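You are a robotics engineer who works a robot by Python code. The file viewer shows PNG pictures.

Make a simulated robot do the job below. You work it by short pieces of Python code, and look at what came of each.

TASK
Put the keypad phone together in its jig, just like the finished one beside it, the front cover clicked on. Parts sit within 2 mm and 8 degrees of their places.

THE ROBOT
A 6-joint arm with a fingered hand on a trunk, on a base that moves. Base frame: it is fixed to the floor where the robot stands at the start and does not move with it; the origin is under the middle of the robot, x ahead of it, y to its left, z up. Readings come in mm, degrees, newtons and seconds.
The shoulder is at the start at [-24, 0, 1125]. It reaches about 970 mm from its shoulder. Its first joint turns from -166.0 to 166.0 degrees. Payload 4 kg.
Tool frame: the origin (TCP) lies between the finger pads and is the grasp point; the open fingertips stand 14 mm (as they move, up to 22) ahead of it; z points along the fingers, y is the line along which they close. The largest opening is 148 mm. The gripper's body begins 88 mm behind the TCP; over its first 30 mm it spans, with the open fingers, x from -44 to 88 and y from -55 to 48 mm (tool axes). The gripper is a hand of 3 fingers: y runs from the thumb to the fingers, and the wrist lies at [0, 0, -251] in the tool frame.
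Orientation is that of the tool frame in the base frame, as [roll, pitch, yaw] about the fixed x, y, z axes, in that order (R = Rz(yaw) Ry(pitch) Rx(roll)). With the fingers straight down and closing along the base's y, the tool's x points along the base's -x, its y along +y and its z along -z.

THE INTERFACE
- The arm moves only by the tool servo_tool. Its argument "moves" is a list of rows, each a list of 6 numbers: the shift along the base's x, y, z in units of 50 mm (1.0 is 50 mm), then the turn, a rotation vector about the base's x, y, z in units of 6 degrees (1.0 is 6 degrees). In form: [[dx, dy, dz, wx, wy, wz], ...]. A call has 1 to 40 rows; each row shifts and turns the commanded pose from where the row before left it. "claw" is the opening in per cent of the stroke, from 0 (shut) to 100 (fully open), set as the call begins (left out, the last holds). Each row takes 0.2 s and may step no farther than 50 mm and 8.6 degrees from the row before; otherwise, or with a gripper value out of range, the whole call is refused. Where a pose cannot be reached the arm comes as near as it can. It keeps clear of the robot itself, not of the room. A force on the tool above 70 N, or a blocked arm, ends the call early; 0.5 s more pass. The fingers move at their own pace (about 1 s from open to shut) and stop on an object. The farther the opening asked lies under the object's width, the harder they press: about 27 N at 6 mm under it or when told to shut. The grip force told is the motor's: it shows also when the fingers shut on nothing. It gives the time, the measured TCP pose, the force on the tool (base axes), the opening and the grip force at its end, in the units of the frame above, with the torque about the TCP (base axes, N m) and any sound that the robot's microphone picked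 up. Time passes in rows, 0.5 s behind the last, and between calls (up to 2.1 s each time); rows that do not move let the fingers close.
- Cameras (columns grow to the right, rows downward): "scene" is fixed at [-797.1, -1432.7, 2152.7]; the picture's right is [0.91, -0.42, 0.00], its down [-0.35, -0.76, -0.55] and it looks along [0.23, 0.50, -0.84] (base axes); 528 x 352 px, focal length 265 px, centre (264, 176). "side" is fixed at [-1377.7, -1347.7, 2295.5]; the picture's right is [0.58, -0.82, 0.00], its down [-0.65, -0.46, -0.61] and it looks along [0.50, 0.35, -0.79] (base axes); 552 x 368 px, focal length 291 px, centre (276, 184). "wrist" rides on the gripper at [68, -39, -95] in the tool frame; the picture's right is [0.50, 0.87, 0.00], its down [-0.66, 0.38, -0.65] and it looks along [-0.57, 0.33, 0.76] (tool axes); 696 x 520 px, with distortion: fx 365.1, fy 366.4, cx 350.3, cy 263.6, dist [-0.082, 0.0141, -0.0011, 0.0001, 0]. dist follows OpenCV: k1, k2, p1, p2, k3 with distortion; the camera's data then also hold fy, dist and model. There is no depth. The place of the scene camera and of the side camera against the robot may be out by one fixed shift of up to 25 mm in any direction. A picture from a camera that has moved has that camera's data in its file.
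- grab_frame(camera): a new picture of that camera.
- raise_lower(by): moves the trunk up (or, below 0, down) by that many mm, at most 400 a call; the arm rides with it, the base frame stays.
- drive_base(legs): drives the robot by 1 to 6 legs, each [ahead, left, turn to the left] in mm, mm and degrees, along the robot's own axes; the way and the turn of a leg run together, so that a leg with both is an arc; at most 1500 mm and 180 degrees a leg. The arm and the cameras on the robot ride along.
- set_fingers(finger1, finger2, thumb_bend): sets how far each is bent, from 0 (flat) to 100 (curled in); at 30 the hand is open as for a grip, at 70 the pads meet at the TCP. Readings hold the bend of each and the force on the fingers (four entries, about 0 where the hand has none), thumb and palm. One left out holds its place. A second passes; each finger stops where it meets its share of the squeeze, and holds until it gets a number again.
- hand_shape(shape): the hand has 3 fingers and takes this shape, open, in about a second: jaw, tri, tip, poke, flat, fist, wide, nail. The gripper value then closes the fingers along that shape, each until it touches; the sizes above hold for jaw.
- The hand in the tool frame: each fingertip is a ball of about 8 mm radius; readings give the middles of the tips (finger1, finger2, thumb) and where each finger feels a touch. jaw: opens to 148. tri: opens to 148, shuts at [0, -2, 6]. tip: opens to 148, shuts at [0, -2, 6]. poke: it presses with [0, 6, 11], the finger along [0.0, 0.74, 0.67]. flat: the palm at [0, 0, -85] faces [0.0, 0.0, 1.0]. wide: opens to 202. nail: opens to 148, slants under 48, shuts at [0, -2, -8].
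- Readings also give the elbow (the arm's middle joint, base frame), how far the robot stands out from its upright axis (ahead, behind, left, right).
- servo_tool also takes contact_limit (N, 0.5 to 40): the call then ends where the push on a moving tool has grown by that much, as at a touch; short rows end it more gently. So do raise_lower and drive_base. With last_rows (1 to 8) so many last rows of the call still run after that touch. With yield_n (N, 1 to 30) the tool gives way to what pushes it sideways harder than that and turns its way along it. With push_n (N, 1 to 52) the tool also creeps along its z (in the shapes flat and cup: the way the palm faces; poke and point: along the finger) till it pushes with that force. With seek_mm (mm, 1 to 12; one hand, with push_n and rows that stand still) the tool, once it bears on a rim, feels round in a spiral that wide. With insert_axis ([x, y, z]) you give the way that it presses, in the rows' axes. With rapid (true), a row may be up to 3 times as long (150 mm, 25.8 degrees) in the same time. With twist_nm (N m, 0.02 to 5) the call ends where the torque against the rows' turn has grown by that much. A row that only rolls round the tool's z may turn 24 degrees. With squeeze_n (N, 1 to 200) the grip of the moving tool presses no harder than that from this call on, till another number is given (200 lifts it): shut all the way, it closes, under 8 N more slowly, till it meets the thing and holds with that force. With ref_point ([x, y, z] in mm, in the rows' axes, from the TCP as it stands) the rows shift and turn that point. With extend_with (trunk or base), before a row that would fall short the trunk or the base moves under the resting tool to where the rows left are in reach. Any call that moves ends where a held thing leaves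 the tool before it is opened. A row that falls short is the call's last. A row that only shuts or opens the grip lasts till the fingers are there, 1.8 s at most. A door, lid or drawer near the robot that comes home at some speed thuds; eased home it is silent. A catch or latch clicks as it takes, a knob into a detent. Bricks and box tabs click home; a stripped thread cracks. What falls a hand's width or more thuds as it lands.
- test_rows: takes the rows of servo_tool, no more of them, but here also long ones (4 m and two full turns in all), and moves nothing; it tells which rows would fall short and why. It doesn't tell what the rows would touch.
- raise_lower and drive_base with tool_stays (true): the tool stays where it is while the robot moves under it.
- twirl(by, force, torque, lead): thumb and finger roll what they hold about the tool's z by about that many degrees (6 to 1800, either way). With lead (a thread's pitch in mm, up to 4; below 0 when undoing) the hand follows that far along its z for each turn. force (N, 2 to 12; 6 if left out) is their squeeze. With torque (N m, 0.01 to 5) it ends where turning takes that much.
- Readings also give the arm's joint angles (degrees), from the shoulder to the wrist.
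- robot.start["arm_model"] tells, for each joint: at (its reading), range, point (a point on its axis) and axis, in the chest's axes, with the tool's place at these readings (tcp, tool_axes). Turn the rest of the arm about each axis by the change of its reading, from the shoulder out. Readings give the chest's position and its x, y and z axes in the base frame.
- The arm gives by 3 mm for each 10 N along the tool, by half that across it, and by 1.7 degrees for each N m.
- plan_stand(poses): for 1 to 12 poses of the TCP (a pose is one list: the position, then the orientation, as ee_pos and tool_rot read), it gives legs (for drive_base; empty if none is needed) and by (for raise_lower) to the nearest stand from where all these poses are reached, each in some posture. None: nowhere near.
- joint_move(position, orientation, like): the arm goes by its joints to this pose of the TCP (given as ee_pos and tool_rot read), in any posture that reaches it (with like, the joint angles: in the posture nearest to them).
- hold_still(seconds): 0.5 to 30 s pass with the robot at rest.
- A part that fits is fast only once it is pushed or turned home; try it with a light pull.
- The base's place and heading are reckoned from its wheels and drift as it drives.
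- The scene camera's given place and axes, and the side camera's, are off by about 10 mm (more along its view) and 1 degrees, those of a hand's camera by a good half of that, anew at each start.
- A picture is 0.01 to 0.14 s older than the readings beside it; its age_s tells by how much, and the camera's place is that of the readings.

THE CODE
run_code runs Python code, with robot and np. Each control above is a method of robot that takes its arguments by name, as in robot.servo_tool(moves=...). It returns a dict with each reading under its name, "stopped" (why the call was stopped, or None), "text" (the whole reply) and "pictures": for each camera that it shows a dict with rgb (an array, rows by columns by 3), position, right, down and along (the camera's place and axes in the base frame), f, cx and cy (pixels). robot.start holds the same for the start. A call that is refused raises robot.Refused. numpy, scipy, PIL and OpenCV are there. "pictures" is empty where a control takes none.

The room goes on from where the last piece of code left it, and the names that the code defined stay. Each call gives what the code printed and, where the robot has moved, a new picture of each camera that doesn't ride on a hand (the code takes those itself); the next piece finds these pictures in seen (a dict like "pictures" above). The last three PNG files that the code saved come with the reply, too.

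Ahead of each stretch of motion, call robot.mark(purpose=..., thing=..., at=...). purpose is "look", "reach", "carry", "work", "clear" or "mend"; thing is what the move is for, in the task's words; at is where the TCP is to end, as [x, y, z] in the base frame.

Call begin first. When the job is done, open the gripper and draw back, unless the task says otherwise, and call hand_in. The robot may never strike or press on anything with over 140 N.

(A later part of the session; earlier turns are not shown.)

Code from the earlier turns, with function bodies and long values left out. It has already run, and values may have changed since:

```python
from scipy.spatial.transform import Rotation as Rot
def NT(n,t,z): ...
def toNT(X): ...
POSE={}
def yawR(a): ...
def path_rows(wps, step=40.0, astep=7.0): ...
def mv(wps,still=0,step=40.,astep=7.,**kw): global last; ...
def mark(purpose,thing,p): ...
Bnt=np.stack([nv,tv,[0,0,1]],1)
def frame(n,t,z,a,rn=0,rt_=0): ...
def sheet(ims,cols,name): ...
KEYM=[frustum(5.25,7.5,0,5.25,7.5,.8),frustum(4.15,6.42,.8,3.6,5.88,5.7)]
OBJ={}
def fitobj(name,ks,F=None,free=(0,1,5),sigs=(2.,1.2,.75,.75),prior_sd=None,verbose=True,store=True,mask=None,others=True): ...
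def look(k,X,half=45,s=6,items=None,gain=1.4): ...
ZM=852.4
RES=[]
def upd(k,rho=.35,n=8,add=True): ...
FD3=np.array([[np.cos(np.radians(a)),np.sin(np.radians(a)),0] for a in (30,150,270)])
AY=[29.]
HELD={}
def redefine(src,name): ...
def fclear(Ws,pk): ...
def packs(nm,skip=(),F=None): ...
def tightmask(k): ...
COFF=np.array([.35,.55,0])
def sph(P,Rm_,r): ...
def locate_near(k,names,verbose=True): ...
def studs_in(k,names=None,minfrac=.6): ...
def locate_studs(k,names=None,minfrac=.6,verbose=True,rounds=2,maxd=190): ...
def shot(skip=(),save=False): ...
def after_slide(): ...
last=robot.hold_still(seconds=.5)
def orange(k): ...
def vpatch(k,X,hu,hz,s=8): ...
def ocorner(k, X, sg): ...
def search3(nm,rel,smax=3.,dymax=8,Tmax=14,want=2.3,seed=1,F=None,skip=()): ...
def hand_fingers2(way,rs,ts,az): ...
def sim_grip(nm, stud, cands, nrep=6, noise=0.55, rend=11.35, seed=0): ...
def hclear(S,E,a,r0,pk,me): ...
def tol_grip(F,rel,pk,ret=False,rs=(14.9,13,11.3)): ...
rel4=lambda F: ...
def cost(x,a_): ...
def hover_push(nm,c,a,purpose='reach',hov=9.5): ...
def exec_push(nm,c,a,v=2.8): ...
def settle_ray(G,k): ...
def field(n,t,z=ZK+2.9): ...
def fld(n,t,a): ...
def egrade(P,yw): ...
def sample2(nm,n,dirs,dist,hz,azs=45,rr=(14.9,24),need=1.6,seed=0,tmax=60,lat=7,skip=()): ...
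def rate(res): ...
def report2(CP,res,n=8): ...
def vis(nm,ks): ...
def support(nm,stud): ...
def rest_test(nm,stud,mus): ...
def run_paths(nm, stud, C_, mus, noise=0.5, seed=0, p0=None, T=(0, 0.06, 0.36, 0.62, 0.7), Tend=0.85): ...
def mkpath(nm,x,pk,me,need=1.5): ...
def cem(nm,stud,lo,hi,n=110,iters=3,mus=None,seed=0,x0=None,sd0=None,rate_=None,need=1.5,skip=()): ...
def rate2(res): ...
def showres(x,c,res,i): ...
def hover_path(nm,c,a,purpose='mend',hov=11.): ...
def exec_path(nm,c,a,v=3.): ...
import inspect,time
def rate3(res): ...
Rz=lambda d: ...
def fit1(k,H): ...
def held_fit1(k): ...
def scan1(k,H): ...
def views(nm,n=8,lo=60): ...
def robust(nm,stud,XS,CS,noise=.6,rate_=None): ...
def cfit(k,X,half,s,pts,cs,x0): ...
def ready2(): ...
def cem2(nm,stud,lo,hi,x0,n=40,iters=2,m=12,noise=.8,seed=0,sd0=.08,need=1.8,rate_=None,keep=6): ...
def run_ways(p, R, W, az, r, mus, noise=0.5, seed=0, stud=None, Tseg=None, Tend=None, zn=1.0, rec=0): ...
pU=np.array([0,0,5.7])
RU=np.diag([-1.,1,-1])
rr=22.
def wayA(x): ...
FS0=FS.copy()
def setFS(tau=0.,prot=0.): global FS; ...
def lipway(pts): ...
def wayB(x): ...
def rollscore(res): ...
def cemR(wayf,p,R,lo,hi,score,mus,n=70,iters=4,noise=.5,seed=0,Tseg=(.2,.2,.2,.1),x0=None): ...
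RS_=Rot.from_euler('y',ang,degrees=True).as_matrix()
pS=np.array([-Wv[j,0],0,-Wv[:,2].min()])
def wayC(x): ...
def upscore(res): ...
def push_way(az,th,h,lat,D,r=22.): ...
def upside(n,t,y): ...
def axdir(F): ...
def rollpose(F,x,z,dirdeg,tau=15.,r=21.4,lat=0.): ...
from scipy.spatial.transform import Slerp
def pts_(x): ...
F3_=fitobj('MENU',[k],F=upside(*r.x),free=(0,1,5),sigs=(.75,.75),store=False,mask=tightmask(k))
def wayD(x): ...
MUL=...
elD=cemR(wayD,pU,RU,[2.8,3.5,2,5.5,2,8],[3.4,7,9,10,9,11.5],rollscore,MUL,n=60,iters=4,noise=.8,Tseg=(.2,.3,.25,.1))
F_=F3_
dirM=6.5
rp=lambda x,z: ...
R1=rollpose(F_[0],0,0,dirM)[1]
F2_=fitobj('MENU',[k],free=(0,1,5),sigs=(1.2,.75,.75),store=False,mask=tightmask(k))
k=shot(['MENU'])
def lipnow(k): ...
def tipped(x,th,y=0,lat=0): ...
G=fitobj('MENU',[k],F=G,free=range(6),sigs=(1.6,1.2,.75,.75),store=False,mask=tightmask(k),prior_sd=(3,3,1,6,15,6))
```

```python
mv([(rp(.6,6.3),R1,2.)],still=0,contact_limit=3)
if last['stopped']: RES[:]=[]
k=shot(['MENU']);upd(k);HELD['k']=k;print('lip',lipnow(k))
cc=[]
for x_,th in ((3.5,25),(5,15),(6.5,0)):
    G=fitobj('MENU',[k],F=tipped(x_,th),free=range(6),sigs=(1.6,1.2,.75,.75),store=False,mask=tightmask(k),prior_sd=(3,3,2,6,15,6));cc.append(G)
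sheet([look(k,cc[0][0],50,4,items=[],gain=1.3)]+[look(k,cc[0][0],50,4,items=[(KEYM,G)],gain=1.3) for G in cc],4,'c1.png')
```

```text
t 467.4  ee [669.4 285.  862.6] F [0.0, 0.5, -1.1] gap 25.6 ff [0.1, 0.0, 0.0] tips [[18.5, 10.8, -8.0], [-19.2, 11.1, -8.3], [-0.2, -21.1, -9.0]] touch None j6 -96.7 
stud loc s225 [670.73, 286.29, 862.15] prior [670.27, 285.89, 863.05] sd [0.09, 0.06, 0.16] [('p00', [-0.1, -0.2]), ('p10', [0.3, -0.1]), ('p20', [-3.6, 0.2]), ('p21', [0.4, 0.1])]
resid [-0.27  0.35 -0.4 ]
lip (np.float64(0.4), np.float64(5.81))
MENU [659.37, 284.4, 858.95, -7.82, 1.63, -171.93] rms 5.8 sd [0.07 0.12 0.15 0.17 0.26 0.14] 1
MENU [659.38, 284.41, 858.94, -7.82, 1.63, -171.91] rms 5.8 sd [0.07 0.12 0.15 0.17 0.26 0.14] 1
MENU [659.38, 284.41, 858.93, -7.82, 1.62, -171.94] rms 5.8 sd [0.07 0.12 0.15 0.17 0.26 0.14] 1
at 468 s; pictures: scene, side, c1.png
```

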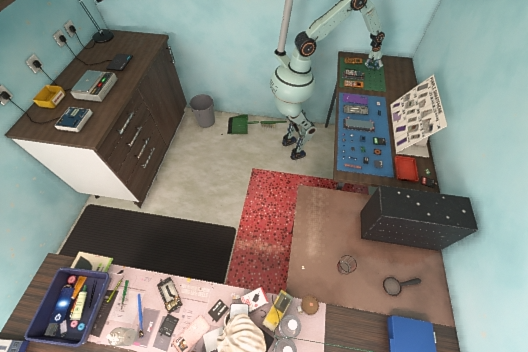

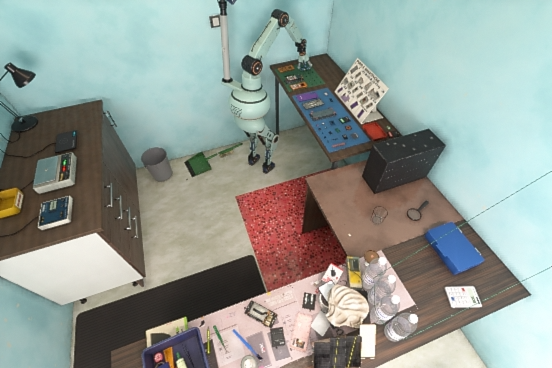

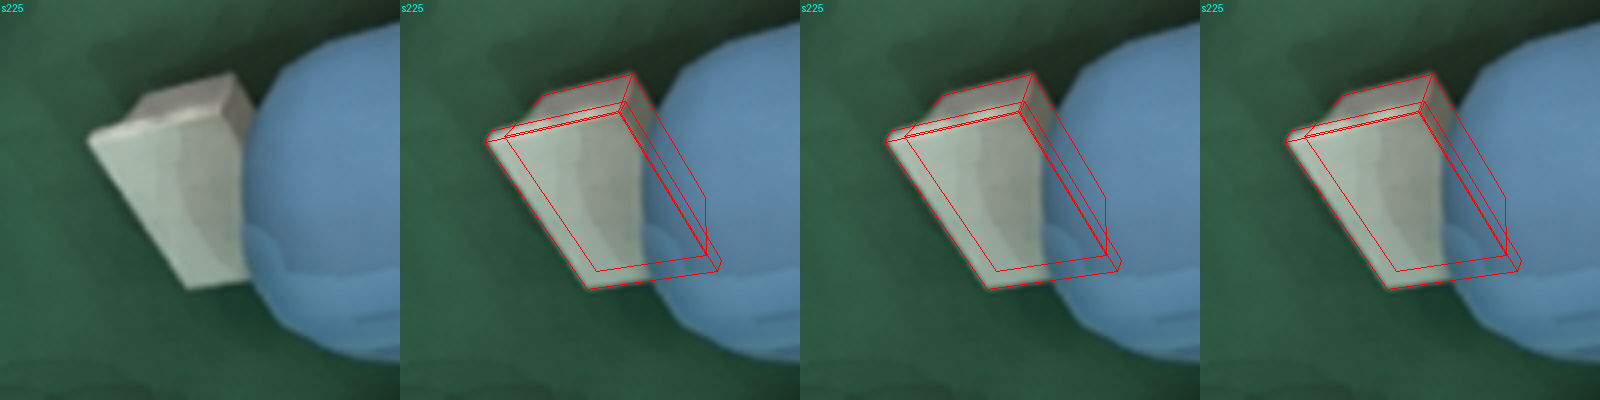

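```python
mv([(rp(3.4,7.9),R1,2.),(rp(6.6,9.3),R1,2.),(rp(10.,9.9),R1,2.)],still=0,contact_limit=3)
if last['stopped']: RES[:]=[]
k=shot(['MENU']);upd(k);HELD['k']=k;print('lip',lipnow(k))
cc=[]
for x_,th in ((5.5,71),(7,45),(11,0)):
    G=fitobj('MENU',[k],F=tipped(x_,th),free=range(6),sigs=(1.6,1.2,.75,.75),store=False,mask=tightmask(k),prior_sd=(3,3,2,6,15,6));cc.append(G)
sheet([look(k,cc[0][0],50,4,items=[],gain=1.3)]+[look(k,cc[0][0],50,4,items=[(KEYM,G)],gain=1.3) for G in cc],4,'c1.png')
```

```text
t 469.1  ee [679.3 286.8 865.9] F [-0.3, -0.5, -0.4] gap 25.6 ff [0.0, 0.0, 0.0] tips [[18.5, 10.8, -8.0], [-19.2, 11.1, -8.3], [-0.2, -21.1, -9.0]] touch None j6 -99.1 
stud loc s226 [680.43, 287.78, 866.66] prior [680.42, 287.7, 866.26] sd [0.09, 0.11, 0.24] [('p00', [-0.0, -0.1]), ('p10', [0.0, 0.2])]
resid [-0.01  1.02  0.27]
lip (np.float64(10.2), np.float64(10.35))
MENU [663.58, 286.16, 857.64, -20.85, 24.61, -116.24] rms 7.6 sd [0.23 0.47 0.72 0.6  0.59 0.9 ] 1
MENU [662.28, 286.23, 856.96, -24.02, 12.53, -137.62] rms 7.1 sd [0.29 0.61 0.92 0.46 0.89 0.59] 1
MENU [665.78, 293.08, 846.78, -12.32, 0.63, -178.17] rms 7.6 sd [0.21 0.41 0.62 0.45 0.93 0.57] 1
at 469 s; pictures: scene, side, c1.png
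```

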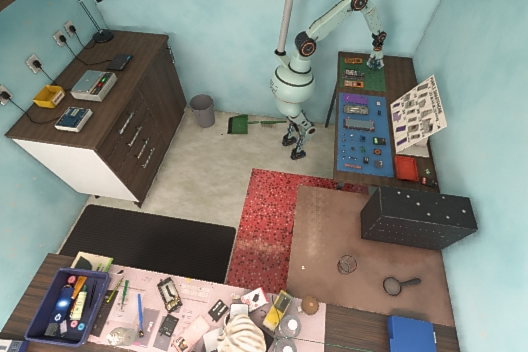

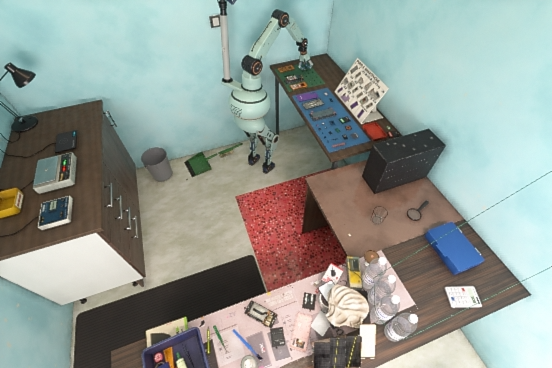

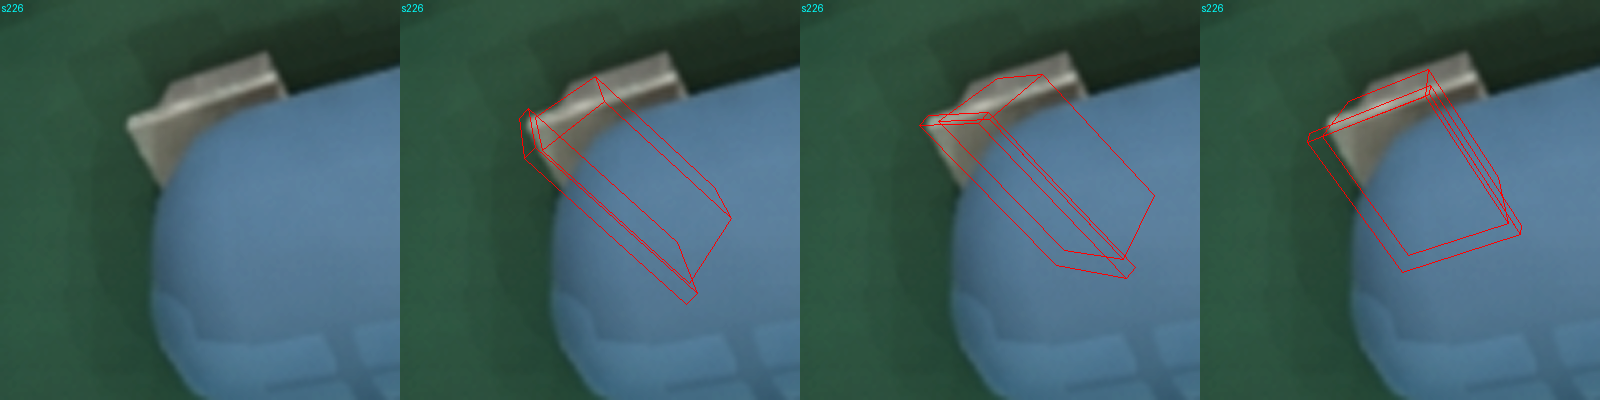

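```python
cc=[]
for x_ in (6,7.5,9):
    G=fitobj('MENU',[k],F=tipped(x_,0),free=(0,1,5),sigs=(1.6,1.2,.75,.75),store=False,mask=tightmask(k));cc.append(G);print(toNT(G[0]-F_[0]),axdir(G))
sheet([look(k,cc[0][0],50,4,items=[],gain=1.3)]+[look(k,cc[0][0],50,4,items=[(KEYM,G)],gain=1.3) for G in cc],4,'c1.png')
```

```text
MENU [660.2, 284.82, 858.1, -7.77, 0.0, 180.0] rms 4.4 sd [0.02 0.01 0.16] 1
[7.  0.9 0. ] 97.77418234235994
MENU [660.2, 284.82, 858.1, -7.77, 0.0, 180.0] rms 4.4 sd [0.02 0.01 0.16] 1
[7.  0.9 0. ] 97.7687405747927
MENU [660.19, 284.82, 858.1, -7.92, 0.0, 180.0] rms 4.4 sd [0.02 0.01 0.16] 1
[7.  0.9 0. ] 97.91769101038756
at 469 s; pictures: c1.png
```

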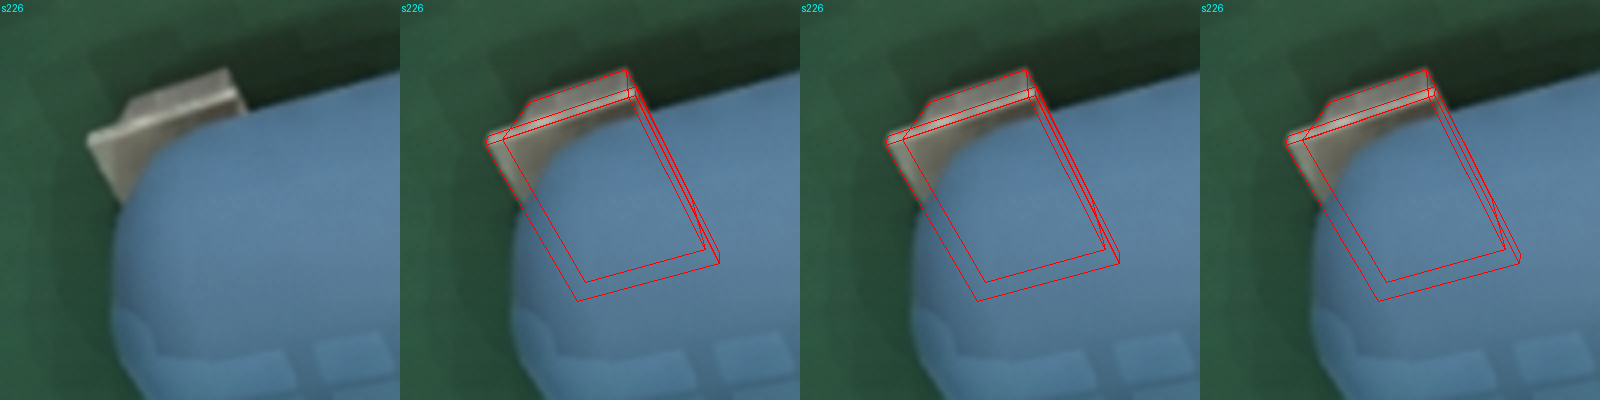

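```python
F_=cc[0];OBJ['MENU']=(KEYM,F_)
FS0b=FS0.copy()
def ballway(pts,y=-2.8):
    # ball centre (x,z); finger azimuth 90 deg (link toward +y), ball at y
    return np.array([(x,y-rr,z-8) for x,z in pts])
setFS(15,.2)
MW=np.array([[mm,.5,(mp-.5)/2,.3] for mm in (.3,.45,.7) for mp in (.7,1.,1.3)])
def ww(x0,z0,x1,z1): return ballway([(x0,15.),(x0,z0),(x1,z1),(x1+2.5,z1),(x1+4,z1+7)])
cands=[(x0,z0,x1,z1) for x0 in (3.6,4.6,5.4) for z0,z1 in ((13.6,12.6),(13.4,11.8),(13.,11.))for x1 in (11.5,)]
res=run_ways(pU,RU,[ww(*c_) for c_ in cands],np.pi/2,rr,MW,noise=0,Tseg=(.1,.5,.15,.1))
for i,c_ in enumerate(cands): print(c_,res[1][i].round().tolist(),res[0][i,:,0].round(0).tolist(),res[3][i].max().round(1))
def ww2(z,x1): return ballway([(-7,z),(x1,z),(x1+1,z+5)])
cands=[(z,x1) for z in (15,16,17,17.7) for x1 in (6,9)]
res=run_ways(pS,RS_,[ww2(*c_) for c_ in cands],np.pi/2,rr,MW,noise=0,Tseg=(.7,.1))
for i,c_ in enumerate(cands): print(c_,res[1][i].round().tolist(),res[0][i,:,0].round(0).tolist(),res[3][i].max().round(1))
setFS(0)
```

```text
(3.6, 13.6, 11.5, 12.6) [180.0, 109.0, 109.0, 180.0, 109.0, 109.0, 180.0, 109.0, 109.0] [-1.0, 8.0, 8.0, -1.0, 8.0, 8.0, -0.0, 8.0, 8.0] 0.5
(3.6, 13.4, 11.5, 11.8) [131.0, 109.0, 109.0, 131.0, 109.0, 109.0, 131.0, 109.0, 109.0] [6.0, 8.0, 8.0, 6.0, 8.0, 8.0, 6.0, 8.0, 8.0] 0.7
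(3.6, 13.0, 11.5, 11.0) [109.0, 109.0, 109.0, 109.0, 109.0, 109.0, 109.0, 109.0, 109.0] [8.0, 8.0, 8.0, 8.0, 8.0, 8.0, 8.0, 8.0, 8.0] 0.9
(4.6, 13.6, 11.5, 12.6) [180.0, 109.0, 109.0, 180.0, 109.0, 109.0, 180.0, 109.0, 109.0] [-1.0, 8.0, 8.0, -1.0, 8.0, 8.0, -0.0, 8.0, 8.0] 0.3
(4.6, 13.4, 11.5, 11.8) [130.0, 109.0, 109.0, 130.0, 109.0, 109.0, 130.0, 109.0, 109.0] [6.0, 8.0, 8.0, 6.0, 8.0, 8.0, 6.0, 8.0, 8.0] 0.5
(4.6, 13.0, 11.5, 11.0) [109.0, 109.0, 109.0, 109.0, 109.0, 109.0, 109.0, 109.0, 109.0] [8.0, 8.0, 8.0, 8.0, 8.0, 8.0, 8.0, 8.0, 8.0] 0.7
(5.4, 13.6, 11.5, 12.6) [180.0, 109.0, 109.0, 180.0, 109.0, 109.0, 180.0, 109.0, 109.0] [-1.0, 8.0, 8.0, -1.0, 8.0, 8.0, -0.0, 8.0, 8.0] 0.2
(5.4, 13.4, 11.5, 11.8) [130.0, 109.0, 109.0, 130.0, 109.0, 109.0, 130.0, 109.0, 109.0] [6.0, 8.0, 8.0, 6.0, 8.0, 8.0, 6.0, 8.0, 8.0] 0.3
(5.4, 13.0, 11.5, 11.0) [109.0, 109.0, 109.0, 109.0, 109.0, 109.0, 109.0, 109.0, 109.0] [8.0, 8.0, 8.0, 8.0, 8.0, 8.0, 8.0, 8.0, 8.0] 0.6
(15, 6) [109.0, 109.0, 109.0, 109.0, 109.0, 109.0, 0.0, 0.0, 0.0] [15.0, 15.0, 15.0, 14.0, 14.0, 14.0, 36.0, 12.0, 12.0] 2.2
(15, 9) [109.0, 109.0, 109.0, 109.0, 109.0, 109.0, 0.0, 0.0, 0.0] [18.0, 18.0, 18.0, 17.0, 17.0, 17.0, 36.0, 21.0, 12.0] 2.2
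(16, 6) [109.0, 109.0, 109.0, 0.0, 0.0, 0.0, 0.0, 0.0, 0.0] [14.0, 14.0, 14.0, 12.0, 12.0, 12.0, 11.0, 11.0, 11.0] 1.7
(16, 9) [109.0, 109.0, 109.0, 0.0, 0.0, 0.0, 0.0, 0.0, 0.0] [17.0, 17.0, 17.0, 12.0, 12.0, 12.0, 11.0, 11.0, 11.0] 1.7
(17, 6) [109.0, 109.0, 109.0, 62.0, 62.0, 62.0, 62.0, 62.0, 62.0] [12.0, 12.0, 12.0, 9.0, 9.0, 9.0, 9.0, 9.0, 9.0] 0.9
(17, 9) [109.0, 109.0, 109.0, 0.0, 0.0, 0.0, 0.0, 0.0, 0.0] [15.0, 15.0, 15.0, 12.0, 12.0, 12.0, 11.0, 11.0, 11.0] 0.9
(17.7, 6) [109.0, 109.0, 109.0, 109.0, 109.0, 109.0, 132.0, 180.0, 179.0] [10.0, 10.0, 10.0, 5.0, 5.0, 5.0, 2.0, -4.0, -4.0] 0.4
(17.7, 9) [109.0, 109.0, 109.0, 0.0, 0.0, 0.0, 0.0, 0.0, 0.0] [13.0, 13.0, 13.0, 12.0, 12.0, 12.0, 11.0, 11.0, 11.0] 0.4
at 469 s; pictures: none, as the robot has not moved
```

```python
dirM=axdir(F_)-90
def ballpose(F,x,z,y=-2.8,tau=15.,r=22.):
    d=Bnt@[np.cos(np.radians(dirM)),np.sin(np.radians(dirM)),0];l=np.cross([0,0,1.],d)
    R=Rot.from_rotvec(-d*tau,degrees=True)*yawR(dirM+60);B=np.r_[F[:2],ZM+z]+d*x+l*y
    return B-R.apply(COFF+FD3[1]*r+[0,0,-8.]),R
P1,R2=ballpose(F_[0],4.6,15.5);print([toNT(P1+R2.apply(FD3[i]*22+[0,0,-8])).round(1) for i in range(3)])
pk,me=packs('MENU');P0,R0=POSE[k][0],Rot.from_matrix(POSE[k][1]);sl=Slerp([0,1],Rot.concatenate([R0,R2]));WP=[]
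for s in np.linspace(0,1,7):
    P=P0+(P1-P0)*s+[0,0,3.5*np.sin(np.pi*s)];WP.append((P,sl(s),20))
    print(round(s,2),fclear([sph(P,sl(s).as_matrix(),22)],pk),round(fclear([sph(P,sl(s).as_matrix(),22)],me)[0],1))
tr=robot.test_rows(moves=path_rows(WP[1:]))['text'];print(tr[:200])
if 'every row is in reach' in tr:
    mark('mend','MENU key',P1);mv(WP[1:],still=1,contact_limit=3);AY[0]=dirM+60
    if last['stopped']: RES[:]=[]
    k=shot(['MENU']);RES[:]=RES[-1:];upd(k);HELD['k']=k;print('off',toNT(P1-POSE[k][0]).round(2))
    F2_=fitobj('MENU',[k],free=(0,1,5),sigs=(1.6,1.2,.75,.75),store=False,mask=tightmask(k));print(axdir(F2_))
    sheet([look(k,F_[0],120,3,items=[],gain=1.3),look(k,F_[0],120,3,gain=1.3)],2,'c1.png')
```

```text
[array([651.2, 248.6, 876.4]), array([665.8, 282.8, 867.9]), array([689. , 253.8, 876.4])]
0.0 (np.float64(8.434156094918013), 'mat') 2.0
0.17 (np.float64(9.264878626139062), 'p00') 5.0
0.33 (np.float64(9.753319459246395), 'p00') 7.7
0.5 (np.float64(10.892853254332373), 'p10') 10.4
0.67 (np.float64(12.325984856037218), 'p10') 8.1
0.83 (np.float64(10.962187478482338), 'mat') 5.1
1.0 (np.float64(7.8), 'mat') 1.4
every row is in reach
fingertips at the last pose, as now bent (base frame): [[680.0, -147.0, 876.0], [710.0, -126.0, 868.0], [714.0, -163.0, 876.0]]
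t 470.8  ee [667.1 259.4 865.6] F [-0.5, 0.1, 0.3] gap 25.6 ff [0.1, 0.0, 0.1] tips [[18.5, 10.8, -8.0], [-19.2, 11.1, -8.3], [-0.2, -21.1, -9.0]] touch None j6 -122.0 
stud loc s227 [667.68, 259.86, 865.98] prior [667.78, 259.96, 865.95] sd [0.07, 0.06, 0.19] [('p01', [0.1, -0.2]), ('p10', [-0.3, -0.3]), ('p11', [0.3, 0.3]), ('p21', [-0.2, 0.2])]
resid [-0.62 -0.24 -0.03]
off [ 1.2 -0.2 -0.1]
MENU [659.98, 285.02, 858.1, -6.36, 0.0, 180.0] rms 3.9 sd [0.03 0.02 0.32] 1
96.36080608575179
at 471 s; pictures: scene, side, c1.png
```

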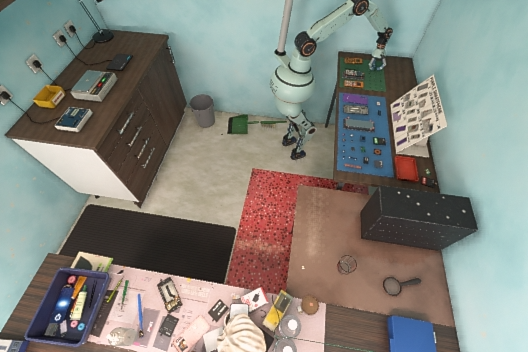

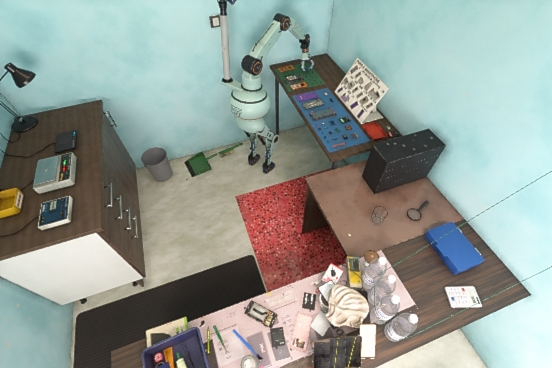

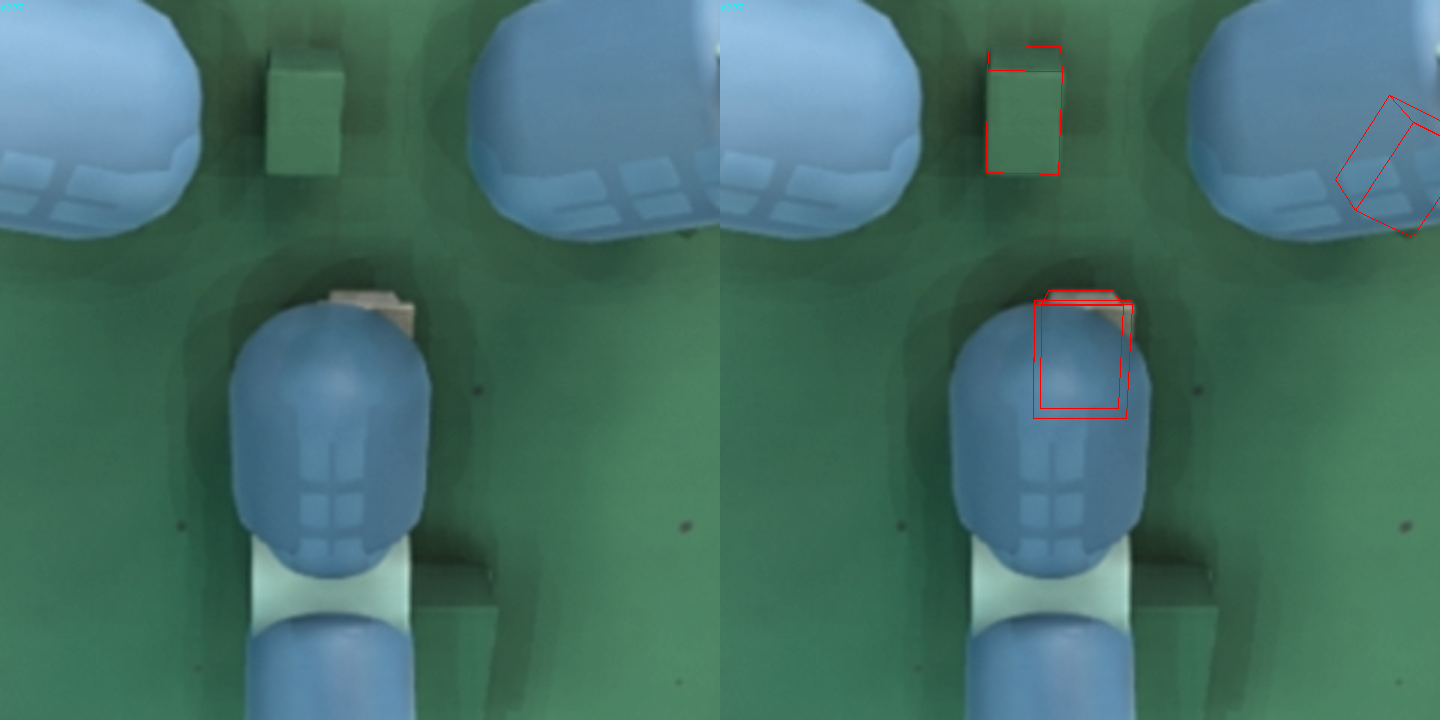

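```python
F_=(F2_[0]*.5+F_[0]*.5,F_[1]);bp=lambda x,z:ballpose(F_[0],x,z)[0]
def ballnow(k):
    L=POSE[k][0]+POSE[k][1]@(COFF+FD3[1]*22+[0,0,-8.]);d=Bnt@[np.cos(np.radians(dirM)),np.sin(np.radians(dirM)),0];return round((L-F_[0])@d,2),round((L-F_[0])@np.cross([0,0,1.],d),2),round(L[2]-ZM,2)
mark('work','MENU key',bp(14,11.5))
mv([(bp(4.5,13.1),R2,1.3)],still=2,contact_limit=8)
k=shot(['MENU']);HELD['k']=k;print('ball',ballnow(k),last['contact_force'],last['finger forces'],last.get('touch'))
sheet([look(k,F_[0],50,6,items=[],gain=1.5),look(k,F_[0],50,6,gain=1.5)],2,'c1.png')
```

```text
t 472.2  ee [667.3 258.6 864.1] F [0.25, 0.02, 0.55] gap 26.3 ff [0.0, 1.1, 0.0] tips [[18.5, 10.8, -8.0], [-17.4, 10.3, -8.3], [-0.2, -21.1, -9.0]] touch [None, [-20.0, 12.3, -1.6], None] j6 -121.4 
stud loc s228 [668.63, 259.14, 863.07] prior [668.16, 258.63, 863.38] sd [0.07, 0.06, 0.18] [('p01', [0.1, -0.3]), ('p10', [-0.1, -0.3]), ('p11', [0.2, 0.3]), ('p21', [-0.2, 0.3])]
ball (np.float64(4.3), np.float64(-3.4), np.float64(12.75)) [0.7, 0.2, 1.8] [0.0, 1.1, 0.1, 0.1, 0.0, 0.0] [None, [-20.0, 12.3, -1.6], None]
at 473 s; pictures: scene, side, c1.png
```

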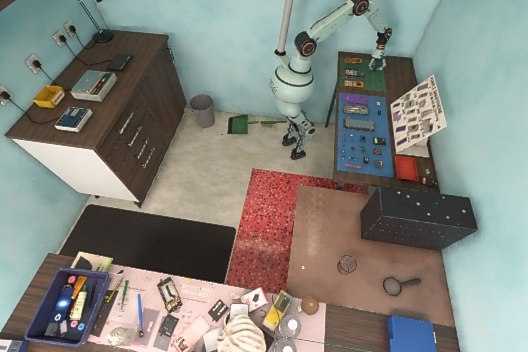

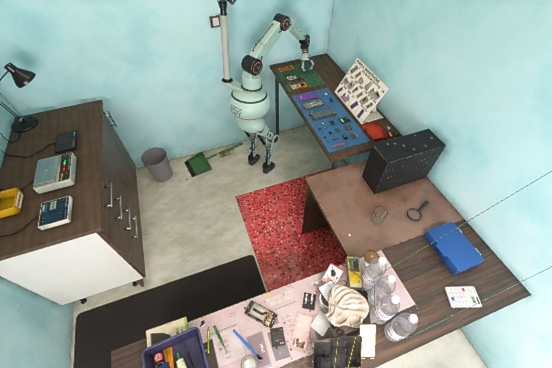

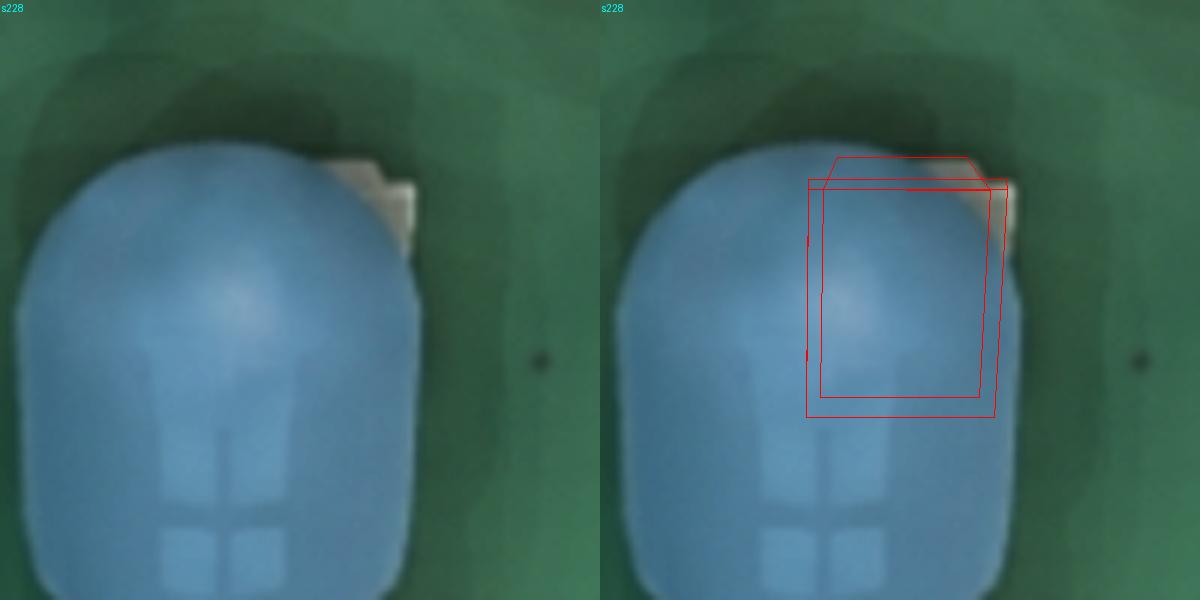

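```python
mv([(bp(11.5,11.0),R2,1.6),(bp(13.5,11.0),R2,2.)],still=0,contact_limit=8)
if last['stopped']: RES[:]=[]
k=shot(['MENU']);upd(k);HELD['k']=k;print('ball',ballnow(k),last['finger forces'],last.get('touch'))
sheet([look(k,F_[0]+Bnt@[7,0,0],60,6,items=[],gain=1.5),look(k,F_[0]+Bnt@[7,0,0],60,6,items=[(KEYM,tipped(-.5,71))],gain=1.5)],2,'c1.png')
```

```text
t 474.4  ee [678.  258.6 859.7] F [-0.2, -0.3, -0.3] gap 27.6 ff [0.1, 0.0, 0.0] tips [[18.5, 10.8, -8.0], [-18.0, 10.6, -7.7], [-0.2, -21.1, -9.0]] touch None j6 -122.2 
stud loc s229 [678.23, 259.38, 859.94] prior [678.11, 259.12, 859.78] sd [0.08, 0.07, 0.2] [('p01', [0.1, -0.0]), ('p10', [0.8, -0.5]), ('p11', [-0.1, 0.3]), ('p21', [-0.5, 0.2])]
resid [ 0.25 -1.12 -0.95]
ball (np.float64(13.82), np.float64(-4.47), np.float64(9.57)) [0.1, 0.0, 0.0, 0.0, 0.0, 0.0] None
at 474 s; pictures: scene, side, c1.png
```

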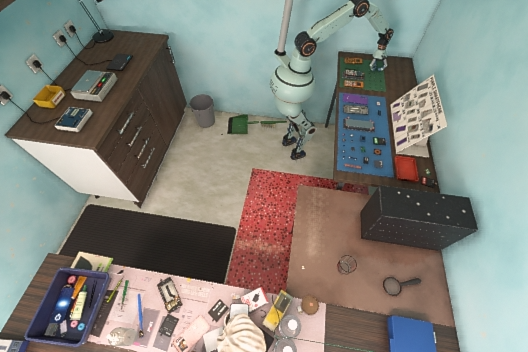

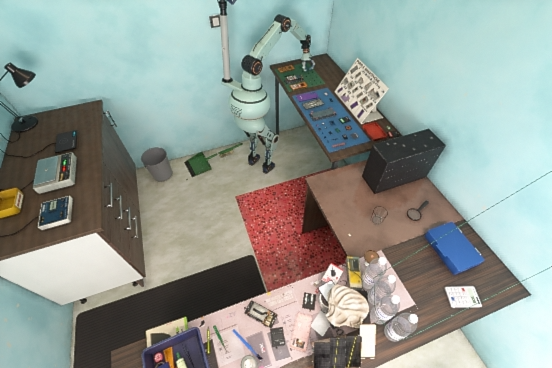

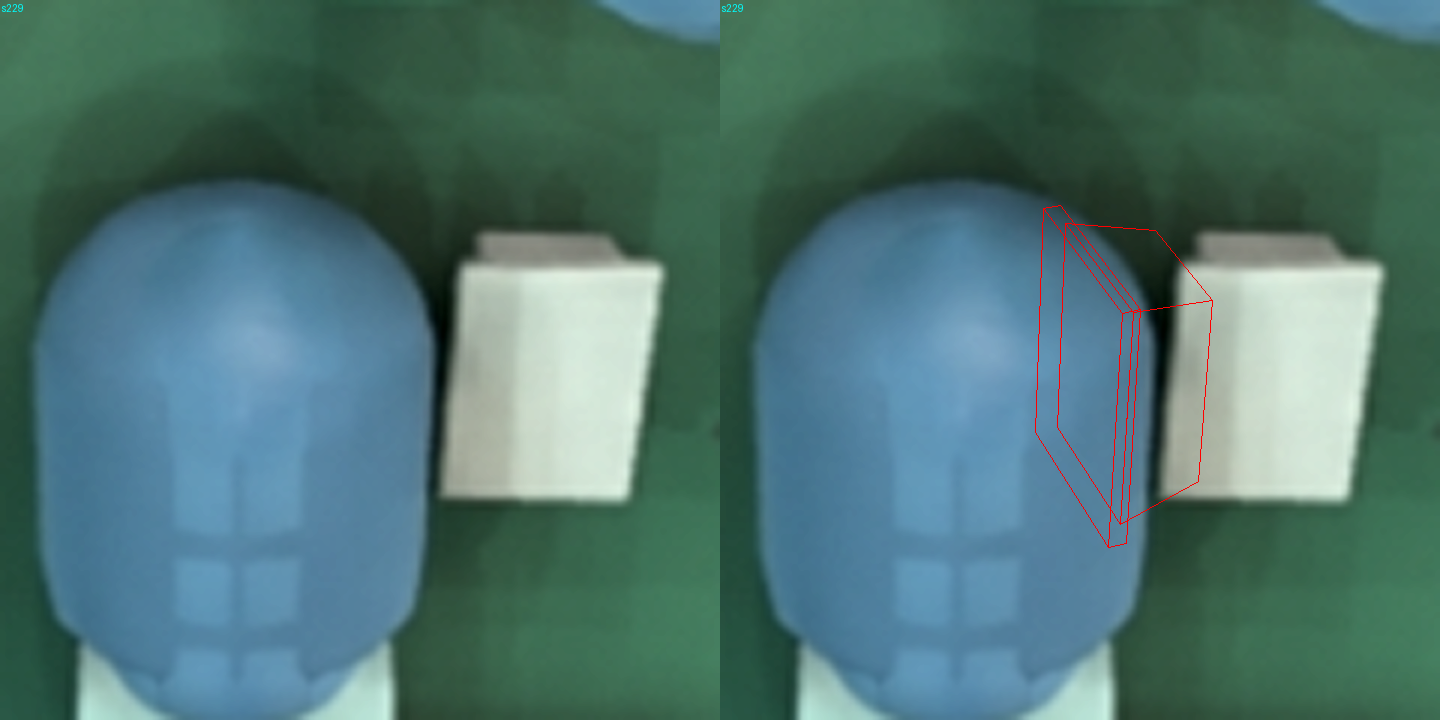

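```python
G=fitobj('MENU',[k],F=tipped(-2.5,0),free=(0,1,5),sigs=(1.6,1.2,.75,.75),store=False,mask=tightmask(k));print(toNT(G[0]-F_[0]),axdir(G));OBJ['MENU']=(KEYM,G)
def tumble(H,mu,tc,rf,wtop,zc,v,th0=np.pi,x0=None,T=.6,dt=1e-4,zeta=1.):
    # planar key (per unit mass); step occupies x<0, z<H. arrays of equal length
    N=len(H);poly=np.stack([np.stack([np.full(N,a) if np.isscalar(a) else a,np.full(N,b)],1) for a,b in ((5.3,-.25),(5.3,.75),(4.5,.75),(wtop,5.7),(-wtop,5.7),(-4.5,.75),(-5.3,.75),(-5.3,-.25))],1)
    poly[:,:,1]-=zc[:,None];I=(9.**2+5.9**2)/12*np.ones(N);th=np.full(N,th0)*1.;w=np.zeros(N)
    def W(th): c,s=np.cos(th)[:,None],np.sin(th)[:,None];return np.stack([c*poly[...,0]+s*poly[...,1],-s*poly[...,0]+c*poly[...,1]],2)
    p=np.stack([np.full(N,.3)+rf if x0 is None else x0*np.ones(N),H-W(th)[...,1].min(1)],1);vel=np.stack([v,0*v],1);kk=1/(tc*zeta)**2;cc=2/tc;ar=np.arange(N)
    for it in range(int(T/dt)):
        r=W(th);X=p[:,None]+r
        d1=-X[...,1];n1=np.broadcast_to([0,1.],X.shape)
        dx,dz=-X[...,0],H[:,None]-X[...,1];ins=(dx>0)&(dz>0);d2=np.where(ins,np.minimum(dx,dz),-1);n2=np.where((dx<dz)[...,None],[1.,0],[0,1.])
        E=np.roll(X,-1,1)-X;L=np.linalg.norm(E,axis=2);t_=E/L[...,None];no=np.stack([t_[...,1],-t_[...,0]],2);cpt=np.stack([0*H,H],1)[:,None]-X;s=(cpt*t_).sum(2);dd=-(cpt*no).sum(2);ok=(s>0)&(s<L)&(dd>0)&(dd<.7)&(no[...,0]<.3)&(no[...,1]<.3)
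        d3=np.where(ok,dd,-1);r3=np.broadcast_to((np.stack([0*H,H],1)-p)[:,None],X.shape)
        R_=np.concatenate([r,r,r3],1);D=np.concatenate([d1,d2,d3],1);Nn=np.concatenate([n1,n2,-no],1);Tt=np.stack([Nn[...,1],-Nn[...,0]],2)
        vp=vel[:,None]+w[:,None,None]*np.stack([R_[...,1],-R_[...,0]],2);vn=(vp*Nn).sum(2);vt=(vp*Tt).sum(2)
        fn=np.where(D>0,np.maximum(kk[:,None]*D-cc[:,None]*vn+3000,0),0)*.7;ft=-np.clip(vt*900,-mu[:,None]*fn,mu[:,None]*fn)
        F=fn[...,None]*Nn+ft[...,None]*Tt;tq=(R_[...,1]*F[...,0]-R_[...,0]*F[...,1]).sum(1)-np.clip(w*I*900,-rf*fn.sum(1),rf*fn.sum(1))
        vel+=(F.sum(1)+[0,-9810])*dt;w+=tq/I*dt;p+=vel*dt;th+=w*dt
    return np.degrees(th)%360,p
rng=np.random.default_rng(0);N=240
par=dict(mu=rng.uniform(.3,1,N),tc=rng.uniform(.003,.008,N),rf=rng.uniform(0,.8,N),wtop=rng.choice([3.6,3.6,4.4],N),zc=rng.uniform(2.3,2.8,N),v=rng.uniform(0,30,N))
for H in (2.4,5,8):
    th,p=tumble(np.full(N,H*1.),**par);cl=np.where((th<8)|(th>352),'up',np.where(abs(th-180)<8,'down',np.where((th>240)&(th<268),'side','lean')))
    print(H,{c_:int((cl==c_).sum()) for c_ in np.unique(cl)},'x up',np.percentile(p[cl=='up',0],[10,50,90]).round(1) if (cl=='up').any() else '','lean',np.unique((th[cl=='lean']/10).round()*10,return_counts=True))
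    if H==8: print([ (round(a,1),round((cl[(par['mu']>a)&(par['mu']<a+.175)]=='up').mean(),2)) for a in (.3,.475,.65,.825)])
```

```text
MENU [657.27, 284.81, 858.1, -6.29, 0.0, 180.0] rms 7.9 sd [0.01 0.02 0.12] 1
[-2.8 -0.1  0. ] 96.28505409390901
2.4 {np.str_('lean'): 172, np.str_('side'): 68} x up  lean (array([200., 210., 220.]), array([ 36, 133,   3]))
5 {np.str_('side'): 240} x up  lean (array([], dtype=float64), array([], dtype=int64))
8 {np.str_('side'): 239, np.str_('up'): 1} x up [11.3 11.3 11.3] lean (array([], dtype=float64), array([], dtype=int64))
[(0.3, np.float64(0.0)), (0.5, np.float64(0.0)), (0.7, np.float64(0.0)), (0.8, np.float64(0.01))]
at 474 s; pictures: none, as the robot has not moved
```

```python
def cls(th): return np.where((th<8)|(th>352),'up',np.where(abs(th-180)<8,'down',np.where((th>240)&(th<268),'side',np.where((th>92)&(th<120),'side2','lean'))))
N=120;par={k_:v_[:N] for k_,v_ in par.items()}
for H in (10,12,15,19,24):
    th,p=tumble(np.full(N,H*1.),**par,T=.5);cl=cls(th);print(H,{str(c_):int((cl==c_).sum()) for c_ in np.unique(cl)})
for H in (2.4,5,8):
    th,p=tumble(np.full(N,H*1.),**par,th0=np.radians(251),x0=1.6,T=.5);cl=cls(th);print('from side',H,{str(c_):int((cl==c_).sum()) for c_ in np.unique(cl)},np.percentile(p[:,0],[10,50,90]).round(1))
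```

```text
10 {'lean': 6, 'side': 87, 'up': 27}
12 {'lean': 10, 'side': 29, 'up': 81}
15 {'up': 120}
19 {'up': 120}
24 {'up': 120}
from side 2.4 {'lean': 3, 'side': 95, 'up': 22} [ 2.5  2.9 10.8]
from side 5 {'lean': 1, 'side': 50, 'up': 69} [ 3.4  9.2 10.3]
from side 8 {'side': 49, 'up': 71} [3.9 7.1 8.4]
at 474 s; pictures: none, as the robot has not moved
```

```python
src=inspect.getsource(tumble).replace("T=.6,dt","gap=0.,T=.6,dt").replace("H-W(th)[...,1].min(1)]","H+gap-W(th)[...,1].min(1)]").replace("th=np.full(N,th0)*1.","th=np.ones(N)*th0")
redefine(src,'tumble')
N=40;rng=np.random.default_rng(1);grid=[(b,g,e) for b in (0,20) for g in (2,5,8,12) for e in (.5,1.5,2.5)]
M_=len(grid)*N;par=dict(mu=rng.uniform(.3,1,M_),tc=rng.uniform(.003,.008,M_),rf=rng.uniform(0,.8,M_),wtop=rng.choice([3.6,3.6,4.4],M_),zc=rng.uniform(2.3,2.8,M_),v=rng.normal(0,8,M_))
gr=np.repeat(grid,N,0)
th,p=tumble(np.full(M_,8.),**par,th0=np.radians(180+gr[:,0]+rng.normal(0,3,M_)),x0=gr[:,2]+gr[:,0]/20*1.1+rng.normal(0,.5,M_),gap=gr[:,1],T=.5);cl=cls(th).reshape(-1,N)
for g_,c_ in zip(grid,cl): print(g_,{str(q):int((c_==q).sum()) for q in np.unique(c_)})
```

```text
(0, 2, 0.5) {'down': 1, 'side': 39}
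(0, 2, 1.5) {'side': 40}
(0, 2, 2.5) {'side': 40}
(0, 5, 0.5) {'side': 40}
(0, 5, 1.5) {'side': 40}
(0, 5, 2.5) {'down': 1, 'side': 39}
(0, 8, 0.5) {'down': 1, 'side': 39}
(0, 8, 1.5) {'side': 39, 'up': 1}
(0, 8, 2.5) {'side': 40}
(0, 12, 0.5) {'side': 35, 'up': 5}
(0, 12, 1.5) {'side': 38, 'up': 2}
(0, 12, 2.5) {'side': 37, 'up': 3}
(20, 2, 0.5) {'side': 40}
(20, 2, 1.5) {'side': 40}
(20, 2, 2.5) {'down': 3, 'side': 37}
(20, 5, 0.5) {'side': 40}
(20, 5, 1.5) {'side': 37, 'up': 3}
(20, 5, 2.5) {'down': 1, 'side': 39}
(20, 8, 0.5) {'side': 38, 'up': 2}
(20, 8, 1.5) {'side': 39, 'up': 1}
(20, 8, 2.5) {'down': 1, 'side': 39}
(20, 12, 0.5) {'side': 38, 'up': 2}
(20, 12, 1.5) {'side': 35, 'up': 5}
(20, 12, 2.5) {'down': 1, 'lean': 1, 'side': 38}
at 474 s; pictures: none, as the robot has not moved
```

```python
def boxM(hx,hy,h): return [np.array([[hx,hy,0],[-hx,hy,0],[-hx,-hy,0],[hx,-hy,0],[hx,hy,h],[-hx,hy,h],[-hx,-hy,h],[hx,-hy,h]],float)]
FD_=frame(645,338,ZM,-1)
sheet([look(kk,NT(645,338,856),110,3,items=[(boxM(11,13,8),FD_)],gain=1.6) for kk in ('s220','s221','s226','s89','s229','s90')],3,'c1.png')
```

```text
at 474 s; pictures: c1.png
```

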